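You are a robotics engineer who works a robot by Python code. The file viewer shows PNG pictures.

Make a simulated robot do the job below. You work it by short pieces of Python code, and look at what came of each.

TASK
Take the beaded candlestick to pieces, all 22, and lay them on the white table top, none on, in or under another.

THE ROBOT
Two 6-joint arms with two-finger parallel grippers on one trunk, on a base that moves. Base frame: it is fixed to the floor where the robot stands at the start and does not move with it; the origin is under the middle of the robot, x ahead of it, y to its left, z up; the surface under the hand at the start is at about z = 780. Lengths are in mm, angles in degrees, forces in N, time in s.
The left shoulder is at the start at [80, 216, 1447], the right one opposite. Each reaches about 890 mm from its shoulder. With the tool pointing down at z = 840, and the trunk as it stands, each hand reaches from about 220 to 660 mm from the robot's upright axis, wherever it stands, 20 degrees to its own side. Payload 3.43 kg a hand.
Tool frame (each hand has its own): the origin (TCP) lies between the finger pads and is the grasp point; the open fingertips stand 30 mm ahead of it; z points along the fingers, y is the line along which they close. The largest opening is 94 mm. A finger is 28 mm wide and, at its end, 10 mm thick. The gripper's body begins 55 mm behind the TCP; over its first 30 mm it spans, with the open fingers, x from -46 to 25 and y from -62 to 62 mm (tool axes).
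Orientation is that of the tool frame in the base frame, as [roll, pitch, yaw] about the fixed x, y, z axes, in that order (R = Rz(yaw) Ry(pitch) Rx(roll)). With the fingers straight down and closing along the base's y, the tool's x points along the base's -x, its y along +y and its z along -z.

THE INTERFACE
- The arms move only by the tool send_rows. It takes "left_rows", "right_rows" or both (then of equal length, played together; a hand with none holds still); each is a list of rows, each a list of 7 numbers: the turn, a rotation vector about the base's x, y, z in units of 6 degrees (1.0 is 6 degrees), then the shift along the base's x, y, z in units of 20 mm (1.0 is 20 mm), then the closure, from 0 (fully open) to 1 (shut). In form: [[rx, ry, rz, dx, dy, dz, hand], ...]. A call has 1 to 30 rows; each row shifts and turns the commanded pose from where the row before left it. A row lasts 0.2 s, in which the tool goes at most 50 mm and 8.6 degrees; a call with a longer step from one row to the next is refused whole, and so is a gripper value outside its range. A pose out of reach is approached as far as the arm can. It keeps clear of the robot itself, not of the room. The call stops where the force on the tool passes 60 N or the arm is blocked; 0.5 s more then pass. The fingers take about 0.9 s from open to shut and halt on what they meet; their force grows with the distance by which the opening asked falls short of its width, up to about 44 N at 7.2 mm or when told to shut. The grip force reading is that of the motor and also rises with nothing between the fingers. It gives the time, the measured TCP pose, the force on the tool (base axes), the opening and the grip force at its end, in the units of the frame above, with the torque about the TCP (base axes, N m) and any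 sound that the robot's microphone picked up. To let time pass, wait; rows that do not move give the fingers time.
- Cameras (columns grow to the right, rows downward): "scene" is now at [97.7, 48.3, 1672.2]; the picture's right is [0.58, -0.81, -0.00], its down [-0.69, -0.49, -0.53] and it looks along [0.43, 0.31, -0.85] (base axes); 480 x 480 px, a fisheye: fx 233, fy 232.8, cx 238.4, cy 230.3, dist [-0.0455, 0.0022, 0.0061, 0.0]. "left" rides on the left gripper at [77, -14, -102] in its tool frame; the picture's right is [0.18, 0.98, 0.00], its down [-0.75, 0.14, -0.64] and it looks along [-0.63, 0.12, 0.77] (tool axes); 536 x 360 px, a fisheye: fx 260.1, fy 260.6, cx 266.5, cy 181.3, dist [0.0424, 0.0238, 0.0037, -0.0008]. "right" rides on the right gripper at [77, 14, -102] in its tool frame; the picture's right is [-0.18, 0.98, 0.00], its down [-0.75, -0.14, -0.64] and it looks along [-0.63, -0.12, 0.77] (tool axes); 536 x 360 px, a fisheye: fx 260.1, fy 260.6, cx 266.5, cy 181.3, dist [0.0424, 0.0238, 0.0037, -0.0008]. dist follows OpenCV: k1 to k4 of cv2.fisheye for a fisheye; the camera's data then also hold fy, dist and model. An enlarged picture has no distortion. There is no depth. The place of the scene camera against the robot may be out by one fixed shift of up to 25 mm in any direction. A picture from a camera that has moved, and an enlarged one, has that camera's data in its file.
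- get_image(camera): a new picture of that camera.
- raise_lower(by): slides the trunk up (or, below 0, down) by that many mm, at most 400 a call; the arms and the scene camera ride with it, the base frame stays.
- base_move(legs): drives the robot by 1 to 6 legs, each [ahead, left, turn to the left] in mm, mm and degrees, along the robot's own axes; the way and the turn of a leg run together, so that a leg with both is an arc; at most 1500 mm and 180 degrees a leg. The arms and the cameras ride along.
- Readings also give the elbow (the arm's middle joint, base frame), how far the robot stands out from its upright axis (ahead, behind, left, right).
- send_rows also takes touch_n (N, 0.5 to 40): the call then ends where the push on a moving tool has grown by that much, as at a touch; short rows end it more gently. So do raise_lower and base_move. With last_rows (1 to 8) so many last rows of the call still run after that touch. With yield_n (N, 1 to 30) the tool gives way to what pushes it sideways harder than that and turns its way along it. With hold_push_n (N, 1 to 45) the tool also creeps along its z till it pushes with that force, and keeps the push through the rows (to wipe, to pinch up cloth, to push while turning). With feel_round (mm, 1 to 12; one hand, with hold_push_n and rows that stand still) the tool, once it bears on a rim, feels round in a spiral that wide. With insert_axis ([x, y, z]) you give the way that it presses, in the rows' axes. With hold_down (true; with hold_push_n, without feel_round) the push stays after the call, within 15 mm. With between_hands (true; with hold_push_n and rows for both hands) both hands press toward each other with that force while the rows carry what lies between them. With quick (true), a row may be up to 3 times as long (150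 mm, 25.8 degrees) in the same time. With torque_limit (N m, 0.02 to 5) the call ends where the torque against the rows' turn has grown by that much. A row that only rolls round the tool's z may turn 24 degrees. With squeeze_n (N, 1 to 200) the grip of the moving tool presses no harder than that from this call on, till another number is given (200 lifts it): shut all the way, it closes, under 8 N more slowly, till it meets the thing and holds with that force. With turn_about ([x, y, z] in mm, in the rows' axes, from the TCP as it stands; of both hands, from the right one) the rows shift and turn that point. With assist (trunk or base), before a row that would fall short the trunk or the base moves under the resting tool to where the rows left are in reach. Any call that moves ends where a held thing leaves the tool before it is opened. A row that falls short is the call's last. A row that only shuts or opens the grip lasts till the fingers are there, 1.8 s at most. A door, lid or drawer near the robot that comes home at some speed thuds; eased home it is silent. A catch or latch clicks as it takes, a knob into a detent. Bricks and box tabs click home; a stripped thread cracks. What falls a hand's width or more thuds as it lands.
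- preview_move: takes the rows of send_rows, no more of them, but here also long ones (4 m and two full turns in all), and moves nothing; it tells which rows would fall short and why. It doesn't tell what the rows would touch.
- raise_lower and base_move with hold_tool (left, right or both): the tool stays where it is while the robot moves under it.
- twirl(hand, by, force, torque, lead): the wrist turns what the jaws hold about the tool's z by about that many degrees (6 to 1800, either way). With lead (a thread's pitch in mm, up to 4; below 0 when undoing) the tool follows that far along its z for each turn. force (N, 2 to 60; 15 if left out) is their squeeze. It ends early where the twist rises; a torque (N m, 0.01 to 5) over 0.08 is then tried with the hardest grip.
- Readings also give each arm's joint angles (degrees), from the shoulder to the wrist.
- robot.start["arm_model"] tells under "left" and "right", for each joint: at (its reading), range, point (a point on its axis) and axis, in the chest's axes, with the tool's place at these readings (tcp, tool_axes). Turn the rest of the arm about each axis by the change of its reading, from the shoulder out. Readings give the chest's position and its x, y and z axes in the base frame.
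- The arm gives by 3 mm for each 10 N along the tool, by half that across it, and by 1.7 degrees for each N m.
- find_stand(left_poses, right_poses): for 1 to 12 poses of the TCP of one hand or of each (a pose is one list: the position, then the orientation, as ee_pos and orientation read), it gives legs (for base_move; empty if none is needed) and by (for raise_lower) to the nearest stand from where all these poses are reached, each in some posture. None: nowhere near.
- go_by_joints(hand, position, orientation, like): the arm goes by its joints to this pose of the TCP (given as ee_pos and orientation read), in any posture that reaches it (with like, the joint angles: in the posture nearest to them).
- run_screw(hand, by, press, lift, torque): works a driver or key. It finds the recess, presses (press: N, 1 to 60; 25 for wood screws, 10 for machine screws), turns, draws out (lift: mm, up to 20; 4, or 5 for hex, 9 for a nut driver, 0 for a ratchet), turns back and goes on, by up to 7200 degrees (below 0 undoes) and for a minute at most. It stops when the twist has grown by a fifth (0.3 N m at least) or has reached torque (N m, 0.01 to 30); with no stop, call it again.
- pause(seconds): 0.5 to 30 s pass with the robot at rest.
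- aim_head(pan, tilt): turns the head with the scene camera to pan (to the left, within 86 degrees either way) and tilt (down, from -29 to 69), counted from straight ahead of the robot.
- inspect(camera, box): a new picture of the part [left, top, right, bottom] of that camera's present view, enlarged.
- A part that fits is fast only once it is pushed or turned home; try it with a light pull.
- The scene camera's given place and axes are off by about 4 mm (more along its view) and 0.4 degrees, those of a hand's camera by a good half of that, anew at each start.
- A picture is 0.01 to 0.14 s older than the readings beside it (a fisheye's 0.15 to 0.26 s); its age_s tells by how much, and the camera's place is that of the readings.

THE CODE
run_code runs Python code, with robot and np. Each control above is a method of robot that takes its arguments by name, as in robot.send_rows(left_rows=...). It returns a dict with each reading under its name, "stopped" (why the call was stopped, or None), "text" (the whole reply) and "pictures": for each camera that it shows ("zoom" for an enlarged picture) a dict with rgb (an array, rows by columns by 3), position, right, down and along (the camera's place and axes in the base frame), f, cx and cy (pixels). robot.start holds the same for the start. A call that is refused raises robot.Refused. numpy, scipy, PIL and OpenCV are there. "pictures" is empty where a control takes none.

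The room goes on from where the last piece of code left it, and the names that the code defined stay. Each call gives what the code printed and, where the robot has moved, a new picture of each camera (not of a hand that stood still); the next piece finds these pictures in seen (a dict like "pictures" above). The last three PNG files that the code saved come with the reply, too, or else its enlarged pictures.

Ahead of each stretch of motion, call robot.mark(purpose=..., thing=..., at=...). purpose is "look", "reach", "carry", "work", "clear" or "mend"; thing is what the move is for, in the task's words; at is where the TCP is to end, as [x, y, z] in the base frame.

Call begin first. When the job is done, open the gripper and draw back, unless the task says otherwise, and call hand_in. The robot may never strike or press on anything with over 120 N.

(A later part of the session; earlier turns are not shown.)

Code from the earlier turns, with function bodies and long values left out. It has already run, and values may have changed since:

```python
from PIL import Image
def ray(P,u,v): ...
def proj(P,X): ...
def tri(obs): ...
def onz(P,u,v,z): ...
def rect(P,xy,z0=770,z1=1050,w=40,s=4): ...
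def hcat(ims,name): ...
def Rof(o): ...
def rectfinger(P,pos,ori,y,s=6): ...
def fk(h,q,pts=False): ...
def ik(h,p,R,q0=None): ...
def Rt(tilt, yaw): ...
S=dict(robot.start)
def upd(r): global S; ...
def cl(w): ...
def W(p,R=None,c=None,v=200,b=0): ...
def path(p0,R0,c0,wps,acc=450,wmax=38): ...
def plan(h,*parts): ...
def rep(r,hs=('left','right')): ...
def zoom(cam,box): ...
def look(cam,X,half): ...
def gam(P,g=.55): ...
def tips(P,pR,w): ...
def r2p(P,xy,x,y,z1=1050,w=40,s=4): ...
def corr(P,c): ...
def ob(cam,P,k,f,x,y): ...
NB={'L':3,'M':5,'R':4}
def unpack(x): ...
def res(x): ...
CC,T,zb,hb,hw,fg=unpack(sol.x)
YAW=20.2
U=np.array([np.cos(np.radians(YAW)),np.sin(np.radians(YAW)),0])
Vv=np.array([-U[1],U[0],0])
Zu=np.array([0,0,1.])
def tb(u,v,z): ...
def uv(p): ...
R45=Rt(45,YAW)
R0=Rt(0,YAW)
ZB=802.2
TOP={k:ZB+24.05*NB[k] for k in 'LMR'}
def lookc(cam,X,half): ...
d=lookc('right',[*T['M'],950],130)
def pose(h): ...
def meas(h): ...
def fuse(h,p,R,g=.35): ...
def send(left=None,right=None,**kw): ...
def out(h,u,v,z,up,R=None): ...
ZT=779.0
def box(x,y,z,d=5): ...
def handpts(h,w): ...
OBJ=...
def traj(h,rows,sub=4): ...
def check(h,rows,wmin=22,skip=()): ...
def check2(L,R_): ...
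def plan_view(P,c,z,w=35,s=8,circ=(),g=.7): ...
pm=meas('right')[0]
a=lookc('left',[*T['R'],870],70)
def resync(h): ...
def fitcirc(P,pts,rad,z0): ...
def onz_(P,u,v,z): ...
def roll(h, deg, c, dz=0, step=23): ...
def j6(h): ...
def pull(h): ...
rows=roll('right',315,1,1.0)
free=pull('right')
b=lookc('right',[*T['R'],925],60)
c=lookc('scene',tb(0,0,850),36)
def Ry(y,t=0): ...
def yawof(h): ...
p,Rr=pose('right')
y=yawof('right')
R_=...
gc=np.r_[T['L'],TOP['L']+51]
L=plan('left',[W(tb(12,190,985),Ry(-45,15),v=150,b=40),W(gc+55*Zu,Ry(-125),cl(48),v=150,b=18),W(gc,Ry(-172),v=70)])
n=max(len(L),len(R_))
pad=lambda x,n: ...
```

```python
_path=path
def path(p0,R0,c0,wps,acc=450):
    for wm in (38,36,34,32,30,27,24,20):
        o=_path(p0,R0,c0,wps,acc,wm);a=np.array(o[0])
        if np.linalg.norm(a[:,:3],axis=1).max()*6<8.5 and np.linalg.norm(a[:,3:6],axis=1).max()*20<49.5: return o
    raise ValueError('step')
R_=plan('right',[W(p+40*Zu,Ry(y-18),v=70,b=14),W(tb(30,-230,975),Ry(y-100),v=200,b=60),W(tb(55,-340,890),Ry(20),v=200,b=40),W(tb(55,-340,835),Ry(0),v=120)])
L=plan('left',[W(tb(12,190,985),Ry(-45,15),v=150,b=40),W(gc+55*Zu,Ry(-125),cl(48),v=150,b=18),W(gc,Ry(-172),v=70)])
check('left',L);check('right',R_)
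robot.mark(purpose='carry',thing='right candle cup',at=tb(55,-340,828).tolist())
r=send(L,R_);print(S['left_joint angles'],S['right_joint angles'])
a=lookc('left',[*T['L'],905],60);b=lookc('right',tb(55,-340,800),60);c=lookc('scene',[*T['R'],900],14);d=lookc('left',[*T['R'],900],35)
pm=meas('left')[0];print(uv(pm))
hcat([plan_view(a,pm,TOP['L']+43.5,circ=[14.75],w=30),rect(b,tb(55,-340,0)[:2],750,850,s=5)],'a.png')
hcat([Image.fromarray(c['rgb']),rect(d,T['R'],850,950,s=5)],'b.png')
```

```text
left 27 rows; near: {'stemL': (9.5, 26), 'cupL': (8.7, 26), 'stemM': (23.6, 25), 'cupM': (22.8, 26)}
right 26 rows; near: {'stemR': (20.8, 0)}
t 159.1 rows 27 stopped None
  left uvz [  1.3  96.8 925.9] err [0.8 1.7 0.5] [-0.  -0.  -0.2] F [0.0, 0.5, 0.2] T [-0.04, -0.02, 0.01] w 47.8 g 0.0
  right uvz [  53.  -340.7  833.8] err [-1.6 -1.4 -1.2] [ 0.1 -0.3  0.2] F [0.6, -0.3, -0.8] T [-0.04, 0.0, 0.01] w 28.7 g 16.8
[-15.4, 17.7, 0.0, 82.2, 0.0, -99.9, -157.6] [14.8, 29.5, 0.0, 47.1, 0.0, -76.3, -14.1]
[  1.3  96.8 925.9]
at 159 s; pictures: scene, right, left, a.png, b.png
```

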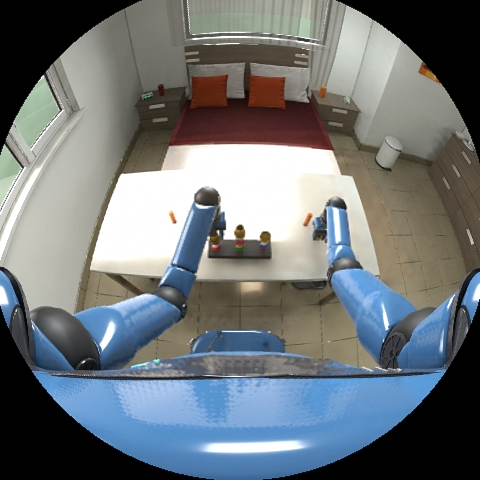

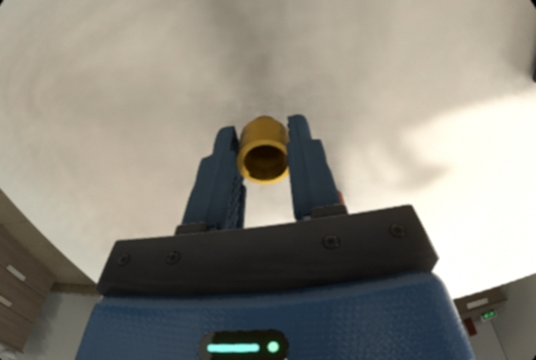

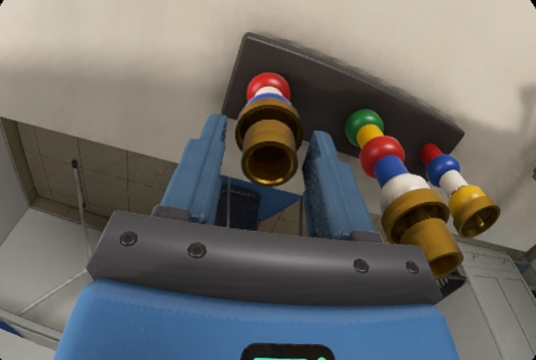

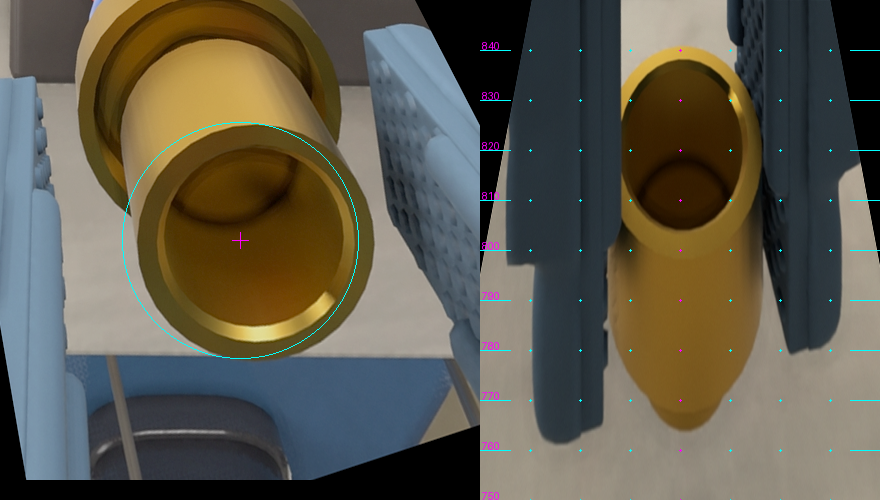

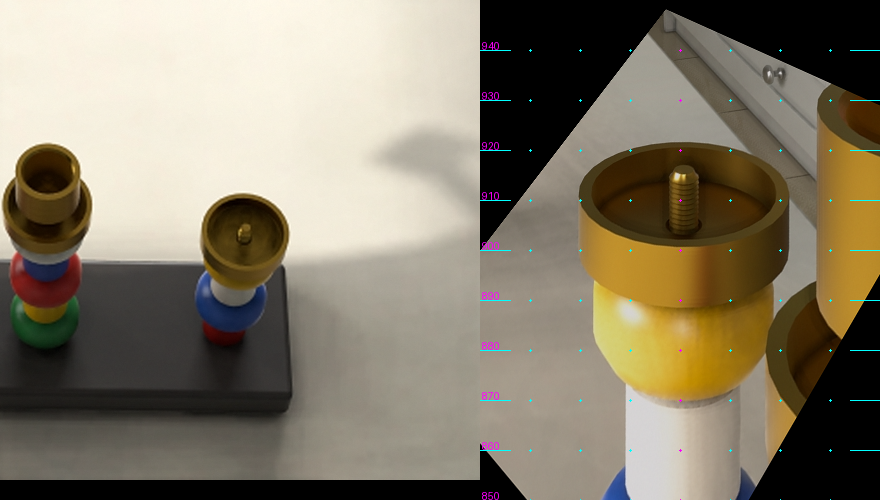

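```python
def touchdown(h,free,more=8):
    n=max(int(round(free/4)),1);rows=[[0,0,0,0,0,-free/n/20,1]]*n+[[0,0,0,0,0,-.06,1]]*int(more/1.2)
    return send(**{h:rows},touch_n=2.5)
r=touchdown('right',4,9)
b=lookc('right',tb(54,-340,800),60);c=lookc('scene',tb(54,-340,800),16)
hcat([Image.fromarray(b['rgb']),Image.fromarray(c['rgb'])],'a.png')
```

```text
t 161.2 rows 8 stopped stopped in row 8 (right hand): the force on the tool changed by as much as was asked; the commanded pose now lies on the row's line, as far along as the tool got
  right uvz [  54.5 -340.7  823.7] err [ 0.3 -0.3  1.5] [ 0.  -0.3  0.2] F [-0.9, 0.0, -0.6] T [0.03, -0.01, 0.02] w 28.7 g 16.8
at 161 s; pictures: scene, right, a.png
```

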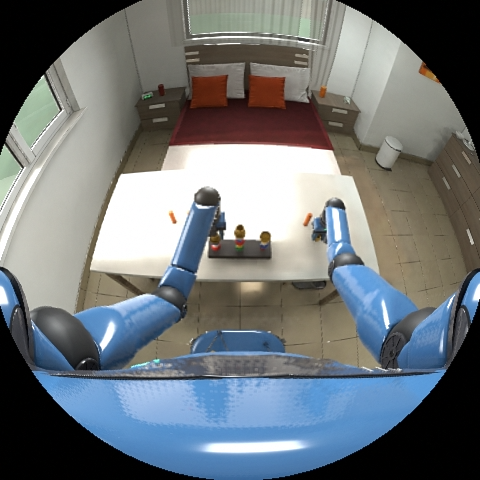

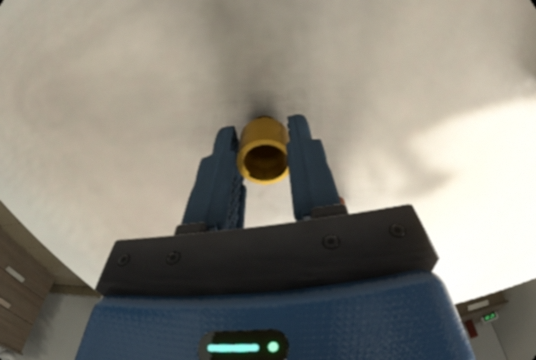

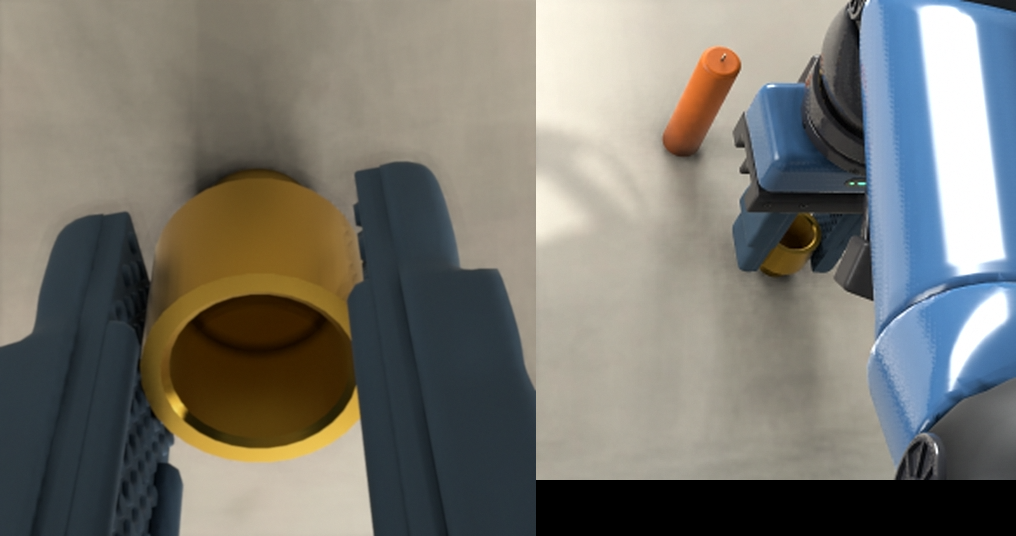

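```python
pr_,_=pose('right');pl_,_=pose('left');OBJ['cup1']=(tb(54.5,-340.5,0),15,ZT,ZT+38)
robot.mark(purpose='clear',thing='right candle cup',at=(pr_+70*Zu).tolist())
r=send(plan('left',[W(pl_-1.3*Vv-.3*U,c=cl(38),v=20)],('wait',3),('grip',1,3)),plan('right',('grip',cl(46),3),[W(pr_+70*Zu,v=140)]),squeeze_n=25)
robot.mark(purpose='work',thing='left candle cup',at=S['left_ee_pos'])
r=send(left=roll('left',12,1,0,step=4)+roll('left',306,1,.95),torque_limit=.5);print(S['left_joint angles'])
a=lookc('left',[*T['L'],905],60);c=lookc('scene',tb(0,0,850),36);d=lookc('scene',tb(54,-340,800),16)
hcat([Image.fromarray(a['rgb']),Image.fromarray(c['rgb']),Image.fromarray(d['rgb'])],'a.png')
```

```text
t 162.9 rows 7 stopped None
  left uvz [ -0.1  94.  926.4] err [ 0.  -0.7  0.9] [-0.   0.1 -0. ] F [1.3, 1.2, 0.6] T [-0.1, -0.06, -0.04] w 29.0 g 21.2
  right uvz [  54.5 -341.1  895.2] err [ 0.1 -0.4  1.5] [ 0. -0.  0.] F [0.5, 0.4, 1.0] T [0.03, 0.05, -0.01] w 45.5 g 0.2
t 168.0 rows 19 stopped None
  left uvz [ -0.5  95.1 926.4] err [-0.8  0.5 -0.4] [ 0.2  0.1 -0.1] F [-1.4, 0.5, -2.3] T [-0.05, -0.02, 0.03] w 28.9 g 26.1
[-15.6, 17.8, 0.0, 82.2, 0.0, -100.1, 160.6]
at 168 s; pictures: scene, right, left, a.png
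```

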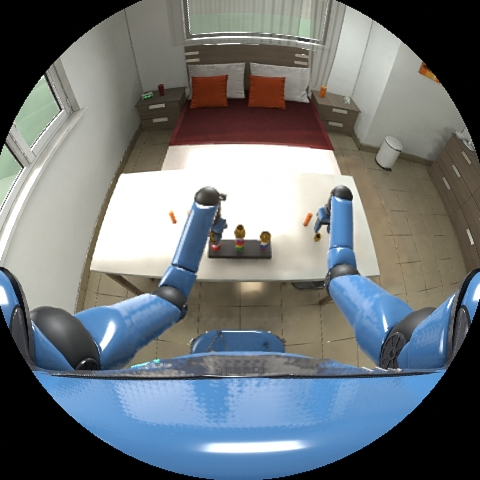

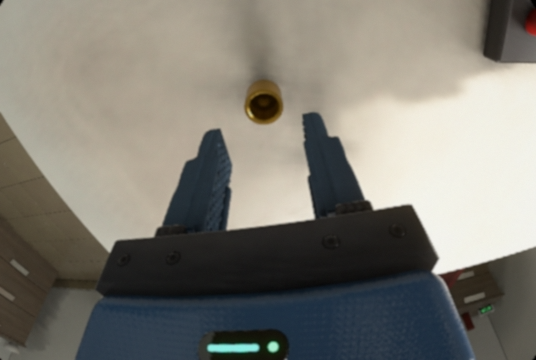

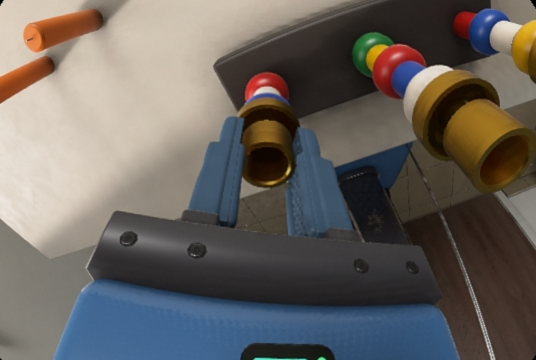

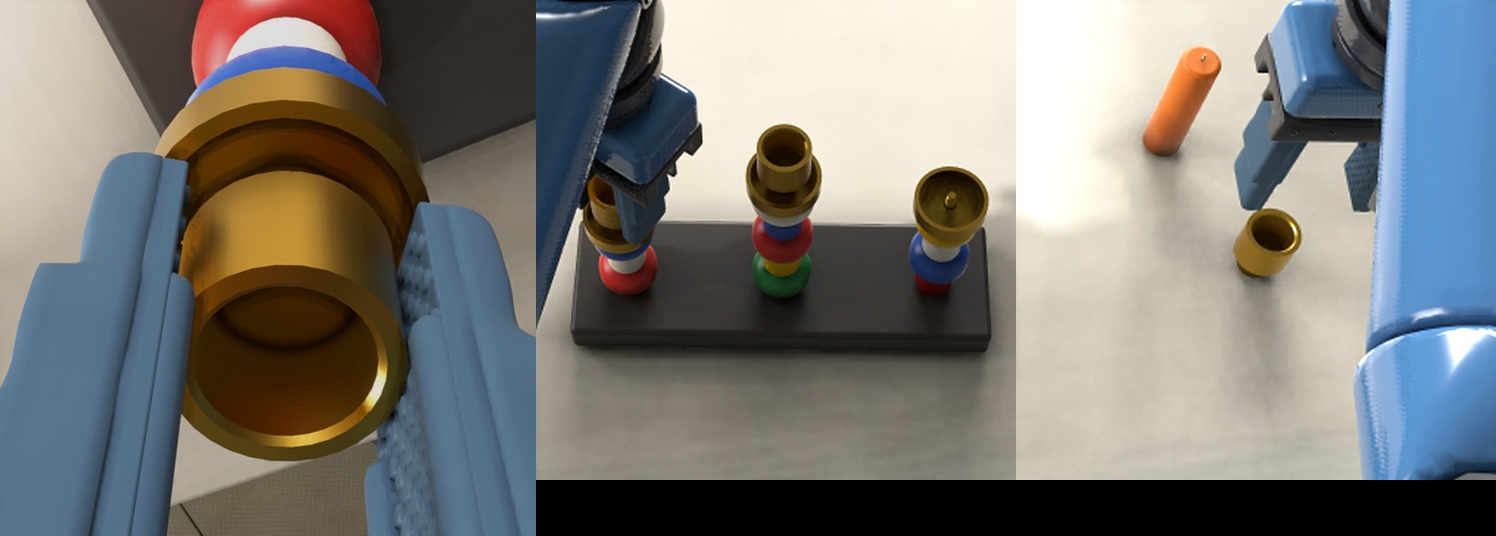

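```python
def stroke(h,deg=318):
    r=send(**{h:[[0,0,0,0,0,0,cl(40)]]+roll(h,-deg,cl(40))+[[0,0,0,0,0,0,1]]},squeeze_n=18)
    assert r['stopped'] is None
    r=send(**{h:roll(h,deg,1,deg/360*1.0)},torque_limit=.5)
    assert r['stopped'] is None and np.linalg.norm(S[h+'_wrist_force'])<12
for i in range(4): stroke('left')
free=pull('left');print(free,S['left_joint angles'])
a=lookc('left',[*T['L'],905],60);c=lookc('scene',tb(0,0,850),36)
hcat([Image.fromarray(a['rgb']),Image.fromarray(c['rgb'])],'a.png')
```

```text
t 173.2 rows 17 stopped None
  left uvz [ -1.4  95.8 927.4] err [-1.6  0.6  0.7] [-0.  -0.3  0. ] F [-2.1, -0.4, 0.1] T [0.01, 0.0, 0.0] w 28.9 g 16.4
t 176.7 rows 15 stopped None
  left uvz [ -1.4  96.1 928.6] err [-1.1  0.7  0.8] [0.1 0.1 0.4] F [-2.6, 0.1, -0.4] T [-0.01, 0.03, -0.05] w 28.9 g 16.5
t 181.8 rows 17 stopped None
  left uvz [ -0.2  95.3 929.2] err [0.7 0.2 1.1] [-0.2  0.1 -0. ] F [-0.5, -0.6, -0.1] T [-0.01, -0.05, -0.01] w 29.2 g 16.9
t 185.3 rows 15 stopped None
  left uvz [ -0.3  94.6 930.1] err [ 0.5 -0.6  0.7] [ 0.  -0.1  0.4] F [1.8, 1.0, -0.1] T [-0.03, -0.03, -0.04] w 29.2 g 16.4
t 190.2 rows 17 stopped None
  left uvz [ -0.6  95.1 929.8] err [-0.1 -0.1  0.2] [0.2 0.2 0. ] F [-1.2, -1.0, -0.2] T [0.02, -0.03, 0.0] w 28.6 g 15.8
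t 193.8 rows 15 stopped None
  left uvz [ -0.   96.4 929.8] err [ 0.1  1.4 -0.8] [-0.2  0.1  0. ] F [-1.0, -0.1, -2.6] T [-0.01, 0.01, -0.02] w 28.7 g 16.1
t 199.1 rows 17 stopped None
  left uvz [ -0.6  94.8 931.4] err [ 0.  -0.8  1.1] [-0.  -0.2 -0.1] F [2.2, 0.8, 0.6] T [-0.02, 0.02, 0.02] w 29.2 g 16.7
t 202.5 rows 15 stopped None
  left uvz [  0.1  94.9 933.8] err [ 0.6 -0.2  2.2] [-0.1 -0.1 -0.1] F [-0.8, -0.4, 0.2] T [0.01, 0.0, 0.0] w 29.2 g 16.9
t 203.8 rows 4 stopped None
  left uvz [ -1.3  94.1 936.3] err [-0.6 -1.3 -0. ] [-0.2 -0.  -0.1] F [-0.6, -0.2, -0.6] T [0.01, 0.0, -0.02] w 29.2 g 16.8
True [-15.5, 17.9, 0.0, 83.9, 0.1, -101.8, 160.7]
at 204 s; pictures: scene, left, a.png
```

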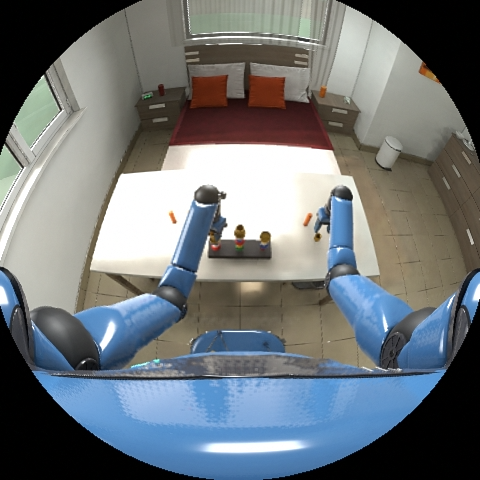

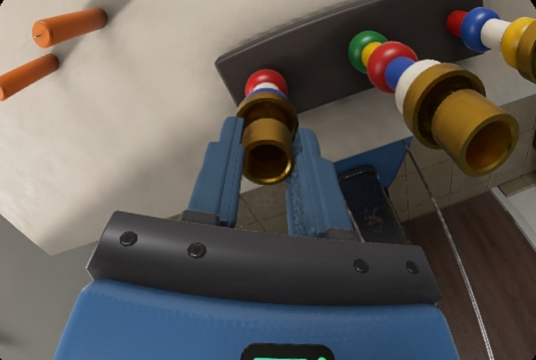

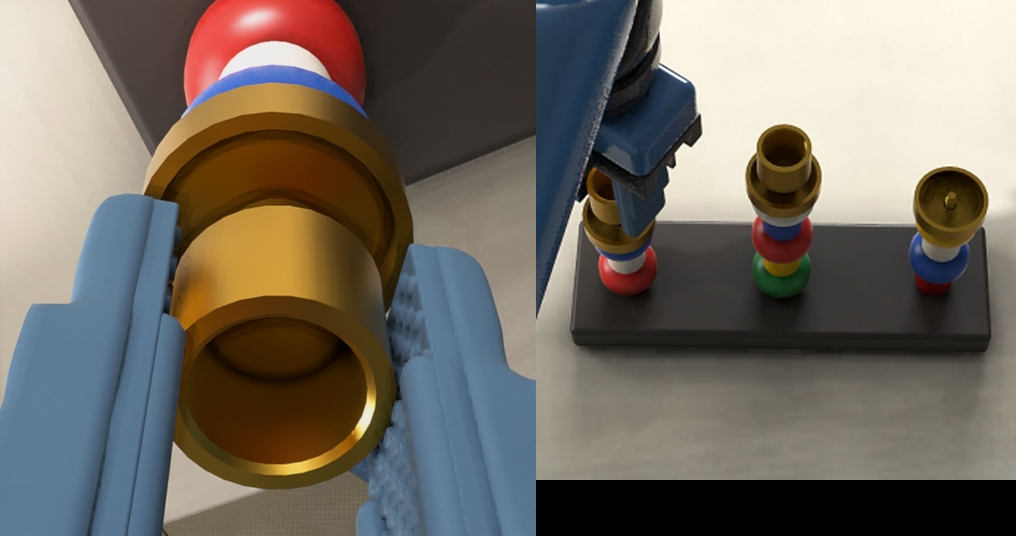

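```python
p,_=pose('left');y=yawof('left');OBJ.pop('cupL');OBJ['rodR']=(np.r_[T['R'],0],3,ZB,TOP['R']+18);OBJ['rodL']=(np.r_[T['L'],0],3,ZB,TOP['L']+18)
L=plan('left',[W(p+38*Zu,Ry(y-15),v=70,b=14),W(tb(20,230,960),Ry(y-85),v=200,b=60),W(tb(50,340,885),Ry(15),v=200,b=40),W(tb(50,340,831),Ry(0),v=120)])
gc=np.r_[T['M'],TOP['M']+51]+.6*Vv
R_=plan('right',('wait',2),[W(tb(25,-230,1005),Ry(-35),v=180,b=60),W(gc+44*Zu,Ry(-108),cl(48),v=150,b=16),W(gc,Ry(-130),v=70)])
check('left',L);check('right',R_);check2(L,R_)
n=max(len(L),len(R_));t=robot.preview_move(left_rows=pad(L,n),right_rows=pad(R_,n))['text'];print(t)
if 'every row' in t:
    robot.mark(purpose='carry',thing='left candle cup',at=tb(50,340,825).tolist())
    r=send(L,R_);print(S['left_joint angles'],S['right_joint angles'])
    a=lookc('right',[*T['M'],950],60);pm=meas('right')[0]
    hcat([plan_view(a,pm,TOP['M']+43.5,circ=[14.75],w=30)],'a.png')
```

```text
left 22 rows; near: {'stemL': (22.2, 0), 'rodL': (17.8, 0), 'table': (22.0, 21)}
right 21 rows; near: {'stemM': (9.4, 20), 'cupM': (8.4, 20)}
hands apart 1000000000.0
every row is in reach
t 208.6 rows 22 stopped None
  left uvz [ 49.5 341.7 830.8] err [-1.   1.5 -0.2] [0.1 0.1 0.1] F [-0.4, 0.0, -0.8] T [-0.02, 0.01, 0.04] w 29.2 g 17.4
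  right uvz [  3.3   1.2 974.5] err [2.9 1.7 1. ] [ 0.  -0.2 -0.2] F [-0.2, -0.2, 0.8] T [0.03, 0.01, 0.02] w 48.0 g 0.0
[13.5, 30.9, 0.0, 44.2, -0.1, -75.2, -14.1] [-25.3, 23.8, 0.0, 81.7, -0.1, -105.4, 156.3]
at 209 s; pictures: scene, right, left, a.png
```

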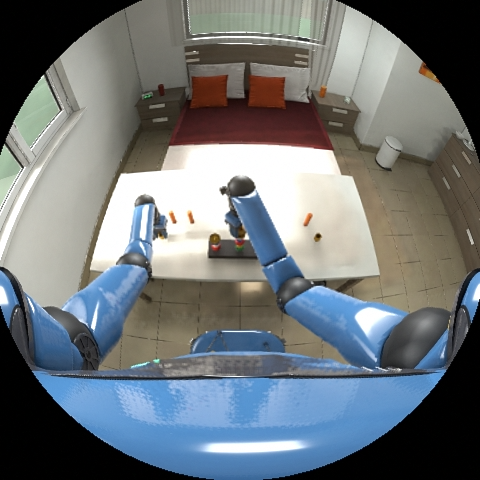

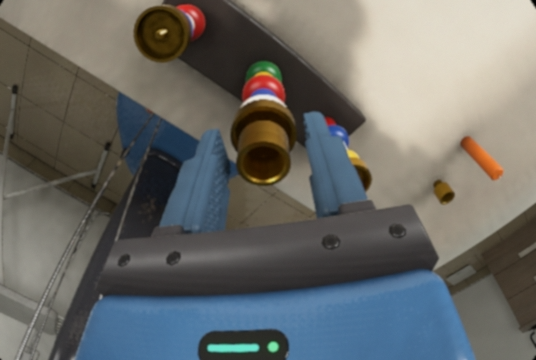

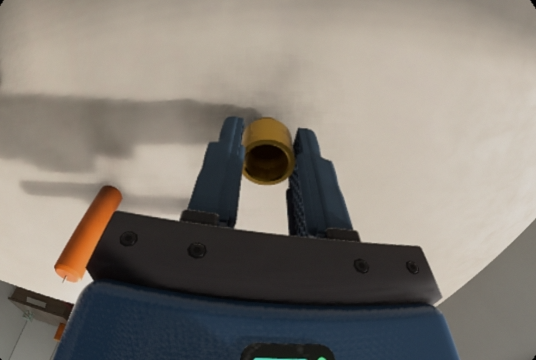

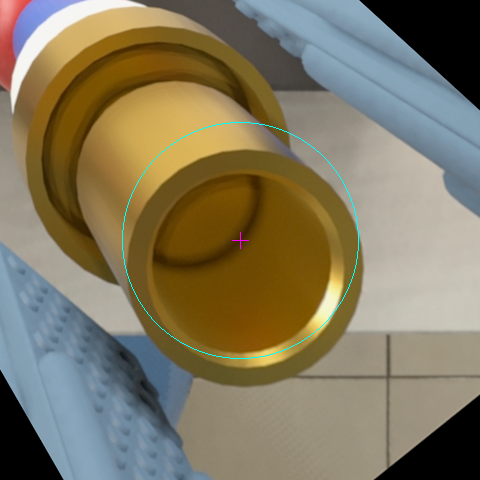

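```python
robot.mark(purpose='carry',thing='left candle cup',at=tb(50,340,825).tolist())
r=touchdown('left',3,9)
a=lookc('right',[*T['M'],950],60);pm=meas('right')[0];print(uv(pm))
hcat([plan_view(a,pm,TOP['M']+43.5,circ=[14.75],w=30)],'a.png')
```

```text
t 210.3 rows 8 stopped stopped in row 6 (left hand): the force on the tool changed by as much as was asked; the commanded pose now lies on the row's line, as far along as the tool got
  left uvz [ 50.9 339.8 826.9] err [ 1.2 -0.4  7.4] [-0.1  0.1  0.2] F [0.0, -0.8, -1.2] T [0.0, 0.02, -0.02] w 29.2 g 17.3
[  2.9   1.4 974.9]
at 210 s; pictures: scene, left, a.png
```

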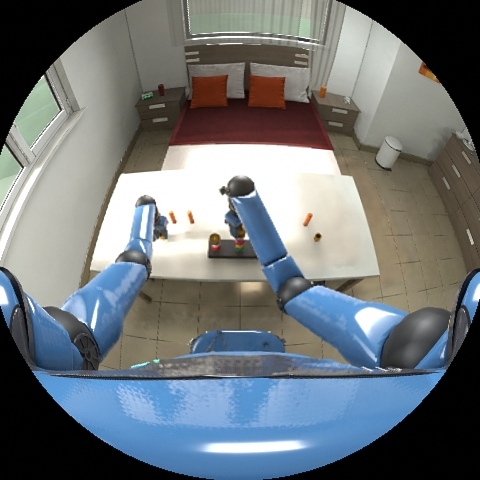

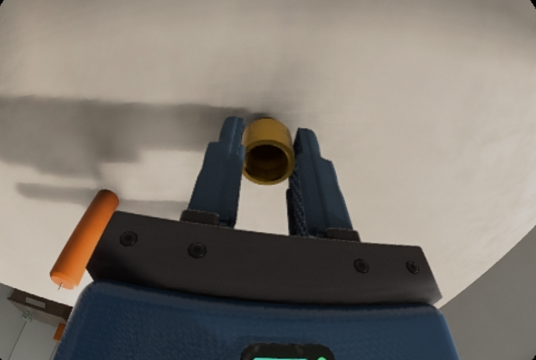

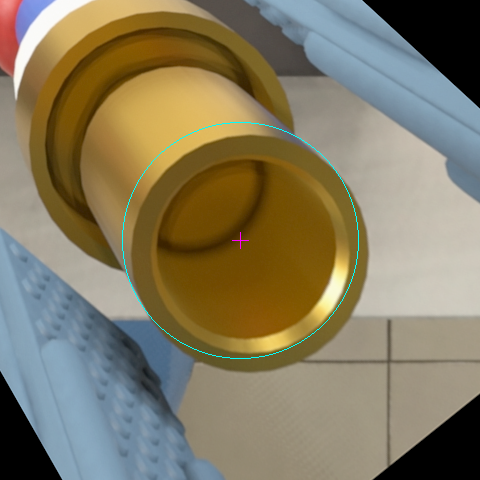

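```python
pr_,_=pose('right');pl_,_=pose('left');OBJ['cup2']=(tb(50.5,340,0),15,ZT,ZT+38)
robot.mark(purpose='clear',thing='left candle cup',at=(pl_+70*Zu).tolist())
r=send(plan('left',('grip',cl(46),3),[W(pl_+70*Zu,v=140)]),plan('right',[W(pr_-1.1*Vv-1.7*U,c=cl(38),v=20)],('wait',3),('grip',1,3)),squeeze_n=25)
robot.mark(purpose='work',thing='middle candle cup',at=S['right_ee_pos'])
r=send(right=roll('right',12,1,0,step=4)+roll('right',306,1,.9),torque_limit=.5);print(S['right_joint angles'])
a=lookc('right',[*T['M'],950],60);c=lookc('scene',tb(0,0,850),36);d=lookc('scene',tb(50,340,800),16)
hcat([Image.fromarray(a['rgb']),Image.fromarray(c['rgb']),Image.fromarray(d['rgb'])],'a.png')
```

```text
t 212.3 rows 7 stopped None
  left uvz [ 47.  341.7 895.9] err [-4.3  0.4 -1. ] [ 0.1  0.  -0.5] F [-0.2, -0.4, -0.5] T [-0.02, 0.02, 0.01] w 46.0 g 0.1
  right uvz [ -0.9   1.7 974.8] err [-1.   1.8  1. ] [ 0.1 -0.1 -0. ] F [-1.2, 1.4, 0.8] T [-0.05, 0.02, -0.04] w 28.7 g 26.1
t 216.6 rows 19 stopped None
  right uvz [  0.6   0.8 974.9] err [ 1.1  0.7 -0.2] [-0.1  0.1  0.2] F [0.2, 0.6, -2.2] T [-0.09, -0.05, -0.01] w 28.7 g 26.1
[-25.3, 23.7, 0.0, 82.2, -0.2, -105.9, -161.9]
at 217 s; pictures: scene, right, left, a.png
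```

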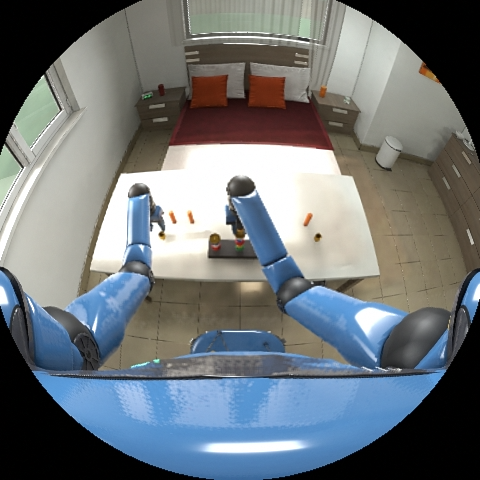

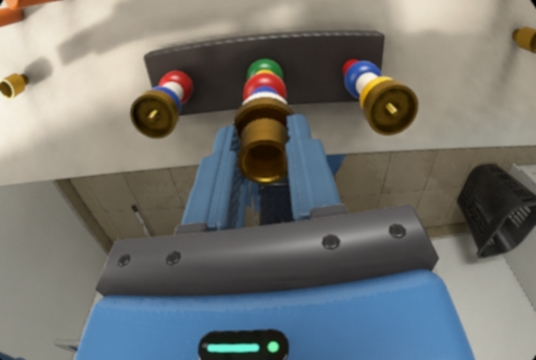

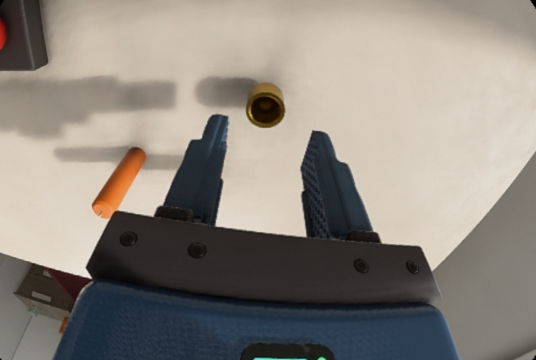

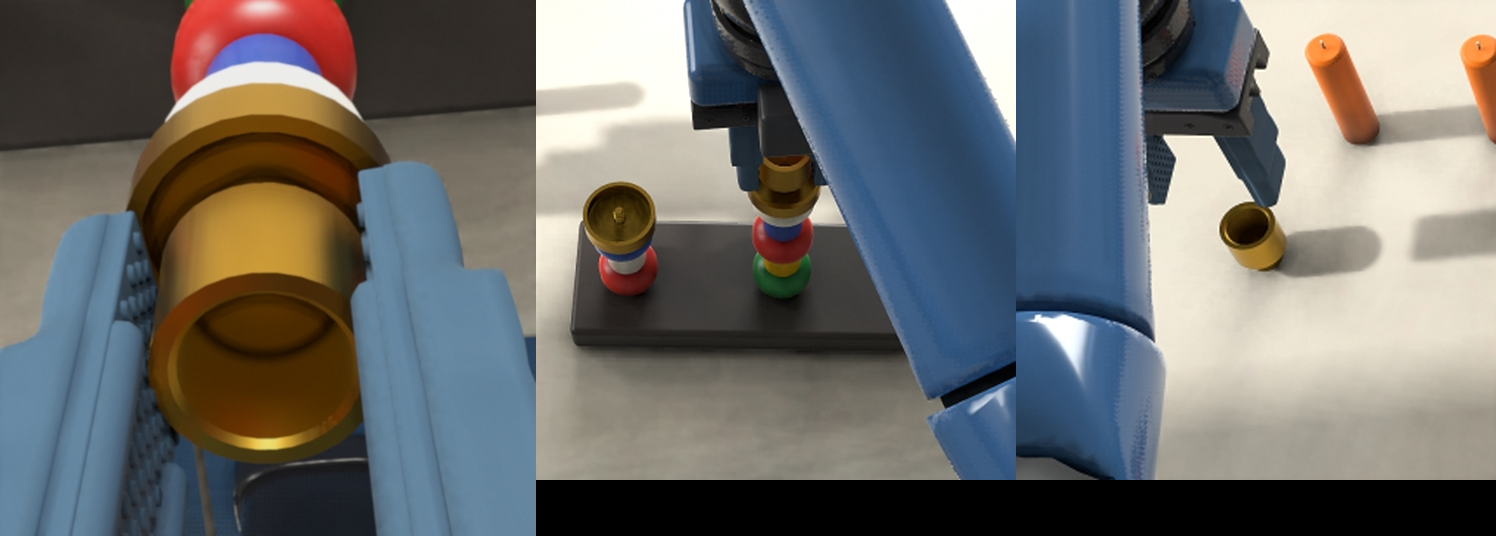

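```python
for i in range(4): stroke('right')
free=pull('right');print(free,S['right_joint angles'])
a=lookc('right',[*T['M'],950],60);c=lookc('scene',tb(0,0,850),36)
hcat([Image.fromarray(a['rgb']),Image.fromarray(c['rgb'])],'a.png')
```

```text
t 222.1 rows 17 stopped None
  right uvz [  0.5   1.2 976.3] err [0.5 0.9 1.3] [ 0.1 -0.2  0.1] F [-1.1, -0.8, 0.3] T [0.03, -0.08, -0.02] w 29.5 g 16.8
t 225.5 rows 15 stopped None
  right uvz [ -0.7   0.8 977.5] err [-0.7 -0.2  1.2] [0.  0.2 0.1] F [1.4, 2.6, -0.5] T [-0.04, -0.01, -0.01] w 29.5 g 16.3
t 230.9 rows 17 stopped None
  right uvz [ -0.4   0.5 978.8] err [-0.  -0.3  2.1] [ 0.1  0.  -0.2] F [-0.3, -0.8, 0.1] T [-0.03, -0.03, 0.01] w 28.3 g 15.8
t 234.5 rows 15 stopped None
  right uvz [ -1.3  -1.  979.7] err [-0.4 -1.9  1.4] [-0.1 -0.2  0.1] F [-1.3, -1.0, -2.1] T [0.11, -0.07, 0.03] w 28.3 g 16.9
t 239.6 rows 17 stopped None
  right uvz [ -0.7   0.3 979.9] err [-0.1  0.1  1.1] [-0.1  0.3 -0. ] F [-1.7, 1.3, 0.0] T [0.05, 0.02, -0.03] w 28.9 g 16.1
t 243.0 rows 15 stopped None
  right uvz [ -0.1   1.7 980.6] err [-0.   1.6  0.5] [-0. -0. -0.] F [-2.0, 1.6, -0.3] T [0.04, 0.02, -0.04] w 28.9 g 16.1
t 248.4 rows 17 stopped None
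  right uvz [ -0.6  -1.  980.8] err [ 0.5 -1.6  0.5] [-0.1 -0.  -0.2] F [-0.2, 0.1, 3.0] T [-0.01, 0.04, -0.01] w 29.0 g 16.2
t 251.9 rows 15 stopped None
  right uvz [ -1.   -0.8 981.3] err [-0.2 -1.  -0. ] [-0.1  0.   0.1] F [0.5, 0.6, 1.5] T [0.01, -0.01, -0.01] w 29.0 g 16.2
t 253.0 rows 4 stopped None
  right uvz [ -0.9  -0.9 983.7] err [ 0.1 -0.8 -1.6] [-0.2  0.1 -0.1] F [-0.9, -1.3, -0.8] T [0.04, -0.02, 0.01] w 29.0 g 16.2
True [-25.3, 23.9, 0.0, 83.6, -0.2, -107.6, -161.7]
at 253 s; pictures: scene, right, a.png
```

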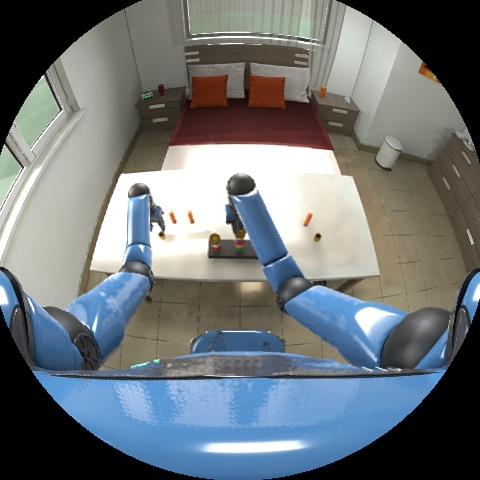

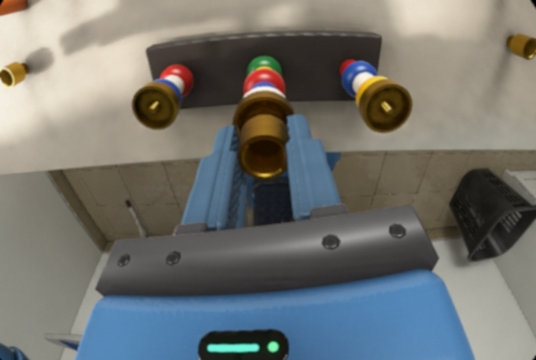

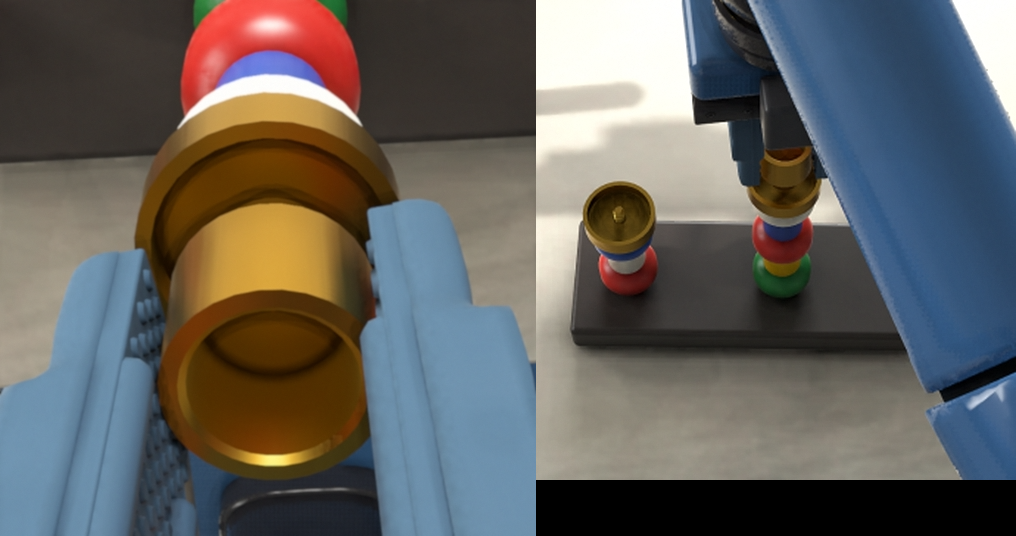

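```python
p,_=pose('right');y=yawof('right')%360;OBJ.pop('cupM');OBJ['rodM']=(np.r_[T['M'],0],3,ZB,TOP['M']+18)
R_=plan('right',[W(p+30*Zu,Ry(y-14),v=70,b=12),W(tb(20,-170,1000),Ry(y-105),v=200,b=60),W(tb(50,-270,890),Ry(18),v=200,b=40),W(tb(50,-270,831),Ry(0),v=120)])
gp=np.r_[T['M'],TOP['M']+32.5]
L=plan('left',('wait',11),[W(tb(25,230,990),R0,v=200,b=70),W(gp+46*Zu,R0,cl(60),v=180,b=18),W(gp,v=70)])
check('left',L);check('right',R_);check2(L,R_)
n=max(len(L),len(R_));t=robot.preview_move(left_rows=pad(L,n),right_rows=pad(R_,n))['text'];print(t)
```

```text
left 26 rows; near: {'stemM': (9.1, 25)}
right 30 rows; near: {'stemM': (22.6, 0), 'cup1': (22.8, 29), 'rodM': (18.3, 0), 'table': (22.0, 29)}
hands apart 96.6
every row is in reach
at 253 s; pictures: scene
```

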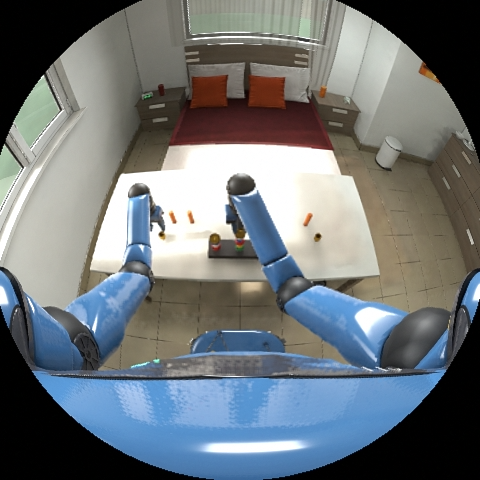

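```python
robot.mark(purpose='carry',thing='middle candle cup',at=tb(50,-270,827).tolist())
r=send(L,R_);r=touchdown('right',2,9)
a=lookc('left',[*T['M'],935],70);pm=meas('left')[0];print(uv(pm))
hcat([plan_view(a,pm,TOP['M']+12,circ=[21],w=36)],'a.png')
```

```text
t 259.4 rows 30 stopped None
  left uvz [  0.1   0.3 955.2] err [-0.   0.3  0.2] [ 0.1 -0.4 -0.2] F [0.0, 1.0, 0.6] T [-0.03, 0.0, -0.03] w 59.0 g 0.1
  right uvz [  49.2 -266.8  833. ] err [-1.9  2.7  2. ] [-0.2  0.  -0.1] F [-1.0, -0.1, -0.7] T [0.02, 0.04, -0.01] w 29.0 g 16.3
t 260.8 rows 8 stopped stopped in row 5 (right hand): the force on the tool changed by as much as was asked; the commanded pose now lies on the row's line, as far along as the tool got
  right uvz [  50.2 -270.   826.9] err [ 0.9 -0.9  5.6] [-0.1  0.1  0.2] F [0.3, -0.6, 0.1] T [0.0, -0.02, 0.02] w 29.0 g 15.8
[  0.3   0.2 955.1]
at 261 s; pictures: scene, right, left, a.png
```

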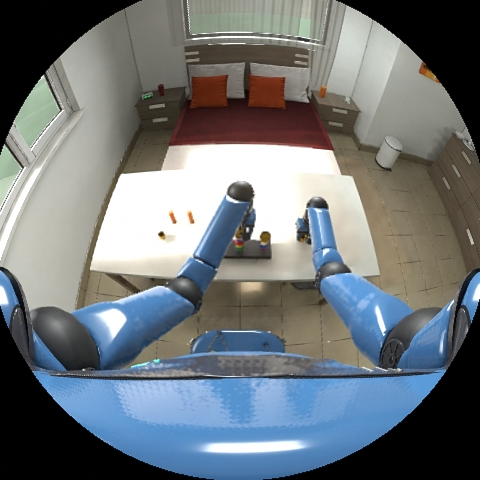

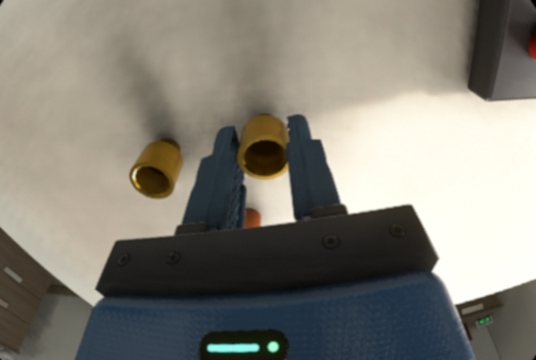

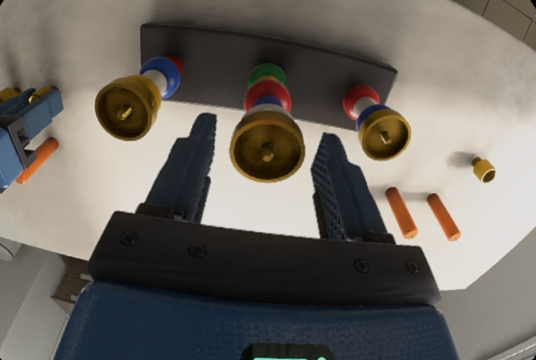

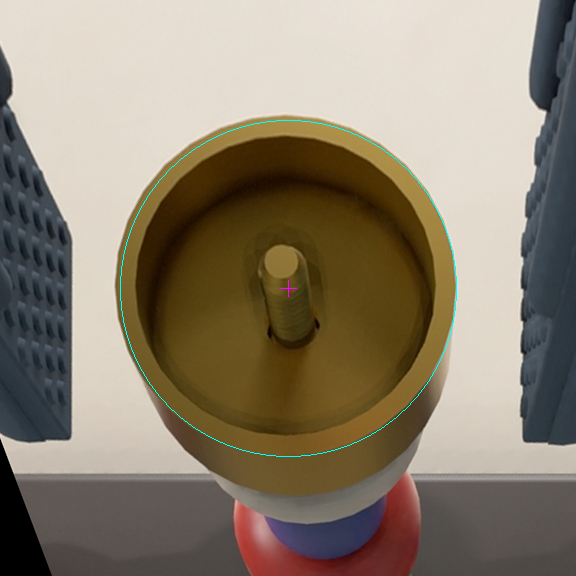

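```python
OBJ['cup3']=(tb(50,-270,0),15,ZT,ZT+38)
for k in 'LMR': OBJ.pop('stem'+k)
BE={'L':['red round','white barrel','blue round'],'M':['green round','yellow barrel','red round','blue barrel','white round'],'R':['red barrel','blue round','white barrel','yellow round']}
PC={}
for k in 'LMR':
    for i,nm in enumerate(BE[k]): PC[k+str(i)]=dict(k=k,z=ZB+24.05*i,h=24,r=18 if 'round' in nm else 11.5,name=nm+' bead',tilt=i<NB[k]-2)
    PC[k+'p']=dict(k=k,z=TOP[k],h=12,r=21,name='drip pan',tilt=False)
for n_,q in PC.items(): OBJ[n_]=(np.r_[T[q['k']],0],q['r'],q['z'],q['z']+q['h'])
ADJ={'left':np.zeros(3),'right':.6*Vv};HELD={}
def tip(q): return 4. if q['r']<12 else 2.7
def gpose(h,n_):
    q=PC[n_];a=np.r_[T[q['k']],q['z']+tip(q)]+ADJ[h]
    return (a-R45@np.array([14,0,30.]),R45) if q['tilt'] else (a+30*Zu,R0)
def swap(take,give,n_):
    q=PC[n_];a={take:[[0,0,0,0,0,0,1]]}
    if give: a[give]=[[0,0,0,0,0,0,cl(S[give+'_gripper_width']+15)]]
    robot.mark(purpose='reach',thing=q['name'],at=S[take+'_ee_pos'])
    r=send(**a,squeeze_n=12)
    w=S[take+'_gripper_width'];assert abs(w-2*q['r'])<4.5,('width',w)
    p,R=pose(take);HELD[take]=dict(n=n_,off=np.r_[T[q['k']],q['z']]-p);OBJ.pop(n_)
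def carry(h,u,v,gap):
    H=HELD[h];q=PC[H['n']];p,R=pose(h);up=TOP[q['k']]+18-q['z']+8+14
    e=tb(u,v,ZT+gap)-H['off'];H['slot']=(u,v);top=p+up*Zu;wp=[W(top,v=85,b=14)]
    m=tb(u*.5,np.sign(v)*175,0)-H['off'];m[2]=top[2]-(0 if q['k']=='M' else 10)
    wp+=[W(m,v=230,b=45),W(e+60*Zu,v=230,b=32),W(e+7*Zu,v=130),W(e,v=35)]
    return plan(h,wp),e
def fetch(h,n_,wait):
    q=PC[n_];g,R=gpose(h,n_);p,Rn=pose(h);s=1 if h=='left' else -1;c=cl(2*q['r']+19);u0,v0,_=uv(p)
    wp=[W(p+62*Zu,v=160,b=24)]
    if not q['tilt']:
        hz=TOP[q['k']]+18+30+26;wp+=[W(tb(u0*.4,s*185,max(hz-(0 if q['k']=='M' else 5),p[2]+75)),R,v=230,b=45),W(np.r_[g[:2],hz],R,c,v=200,b=16),W(g,v=90)]
    else:
        ug,vg,zg=uv(g);wp+=[W(tb(-105,s*max(175,abs(vg)+60),zg+55),R,c,v=230,b=45),W(tb(ug-75,vg,zg+25),R,c,v=200,b=35),W(g,v=110)]
    return plan(h,('wait',wait),wp),g
def heldcheck(h,rows):
    H=HELD[h];q=PC[H['n']];best={}
    for i,(p,R,c) in enumerate(traj(h,rows)):
        b=p+H['off']
        for k,o in OBJ.items():
            if k[0]==q['k'] and k in PC and o[2]<q['z'] and np.hypot(*(b[:2]-o[0][:2]))<1.5: continue
            if k=='rod'+q['k'] and np.hypot(*(b[:2]-o[0][:2]))<.3: continue
            d=np.hypot(max(np.hypot(*(b[:2]-o[0][:2]))-o[1]-q['r'],0),max(o[2]-b[2]-q['h'],b[2]-o[3],0))
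            if d<best.get(k,1e9):best[k]=round(float(d),1)
    print(' load near',{k:v for k,v in best.items() if v<20})
def prep(h,u,v,gap,nxt,wait=0):
    global ROWS,END
    o='left' if h=='right' else 'right';A,e=carry(h,u,v,gap);ROWS={h:A};END=(h,e,nxt)
    check(h,A,wmin=S[h+'_gripper_width']);heldcheck(h,A)
    if nxt:
        B,g=fetch(o,nxt,wait);ROWS[o]=B;check(o,B);check2(ROWS['left'],ROWS['right'])
    n=max(len(x) for x in ROWS.values());t=robot.preview_move(**{k+'_rows':pad(x,n) for k,x in ROWS.items()})['text'];print(t)
swap('left','right','Mp')
prep('left',50,265,3,'M4',2)
```

```text
t 262.8 rows 1 stopped None
  left uvz [  0.4  -0.  955.5] err [ 0.4 -0.   0.5] [-0.1 -0.1 -0.1] F [-0.2, 0.0, 0.1] T [0.0, 0.01, -0.01] w 41.4 g 12.6
  right uvz [  50.9 -268.8  828.7] err [0.2 1.4 1.8] [-0.  0. -0.] F [-0.1, -1.0, -0.7] T [0.02, -0.02, -0.01] w 43.9 g 0.1
  ! left_mean force: [-0.07, -0.07, 0.18]
  ! right_mean force: [-0.22, 0.06, -0.18]
left 14 rows; near: {'cup2': (15.2, 12), 'rodM': (17.7, 0), 'M4': (6.0, 0), 'table': (5.7, 13)}
 load near {'rodM': 12.0}
right 17 rows; near: {'cup1': (11.9, 0), 'rodM': (22.9, 16), 'cup3': (6.7, 2), 'M3': (15.7, 16), 'M4': (9.0, 16), 'table': (18.4, 0)}
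hands apart 144.6
every row is in reach
at 263 s; pictures: scene, right, left
```

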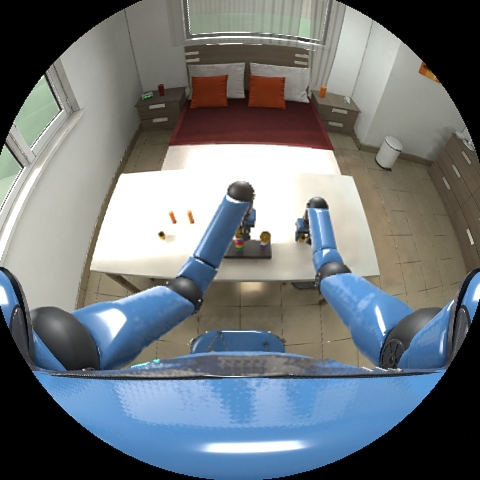

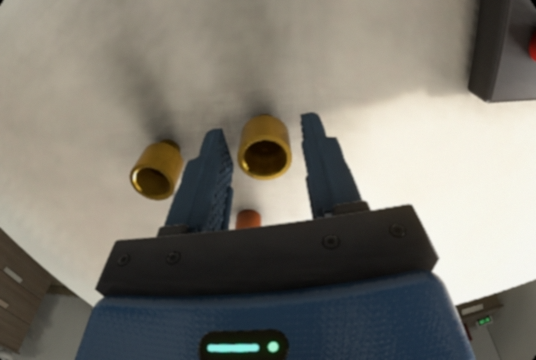

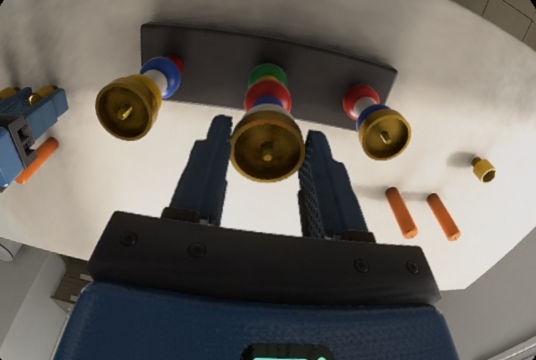

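```python
def view_next(h,n_):
    q=PC[n_];pm=meas(h)[0];g=gpose(h,n_)[0];P=lookc(h,[*T[q['k']],q['z']+q['h']/2],75)
    ax=pm-(g-ADJ[h]-np.r_[T[q['k']],0]);dz=pm[2]-g[2]
    if q['tilt']: return rect(P,ax[:2],q['z']-25,q['z']+55,w=36,s=7)
    return plan_view(P,ax,q['z']+q['h'],circ=[q['r'] if q['r']!=18 else 13],w=36,s=7)
def go(touch=False):
    h,e,nxt=END;q=PC[HELD[h]['n']]
    robot.mark(purpose='carry',thing=q['name'],at=e.tolist())
    r=send(**ROWS);assert r['stopped'] is None
    if touch: touchdown(h,1,8)
    b=pose(h)[0]+HELD[h]['off'];print('bottom at',uv(b))
    OBJ['put'+HELD[h]['n']]=(b,q['r'],ZT,ZT+q['h'])
    ims=[Image.fromarray(lookc(h,b+10*Zu,70)['rgb'])]
    if nxt: ims.append(view_next('left' if h=='right' else 'right',nxt))
    hcat(ims,'a.png')
prep('left',50,260,3,'M4',2);go(True)
```

```text
left 14 rows; near: {'cup2': (20.2, 12), 'rodM': (17.7, 0), 'M4': (6.0, 0), 'table': (5.7, 13)}
 load near {'rodM': 11.9}
right 17 rows; near: {'cup1': (11.9, 0), 'rodM': (22.9, 16), 'cup3': (6.7, 2), 'M3': (15.7, 16), 'M4': (9.0, 16), 'table': (18.4, 0)}
hands apart 139.6
every row is in reach
t 266.7 rows 17 stopped None
  left uvz [ 48.3 259.5 815.5] err [-1.6 -1.2  0.8] [-0.  -0.1 -0.1] F [-0.5, 0.3, -0.6] T [0.02, 0.01, 0.01] w 41.4 g 12.0
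  right uvz [  0.8   4.5 931.8] err [-0.6  3.9  0.7] [ 0.1 -0.2 -0.1] F [1.0, 0.2, 0.1] T [-0.02, 0.01, -0.01] w 55.0 g 0.1
t 268.4 rows 7 stopped stopped in row 6 (left hand): the force on the tool changed by as much as was asked; the commanded pose now lies on the row's line, as far along as the tool got
  left uvz [ 50.7 260.9 809.4] err [0.8 1.4 2.6] [-0.  -0.  -0.1] F [-0.8, 0.0, -0.9] T [-0.02, 0.0, -0.03] w 41.4 g 12.1
bottom at [ 50.6 260.9 776.7]
at 268 s; pictures: scene, right, left, a.png
```

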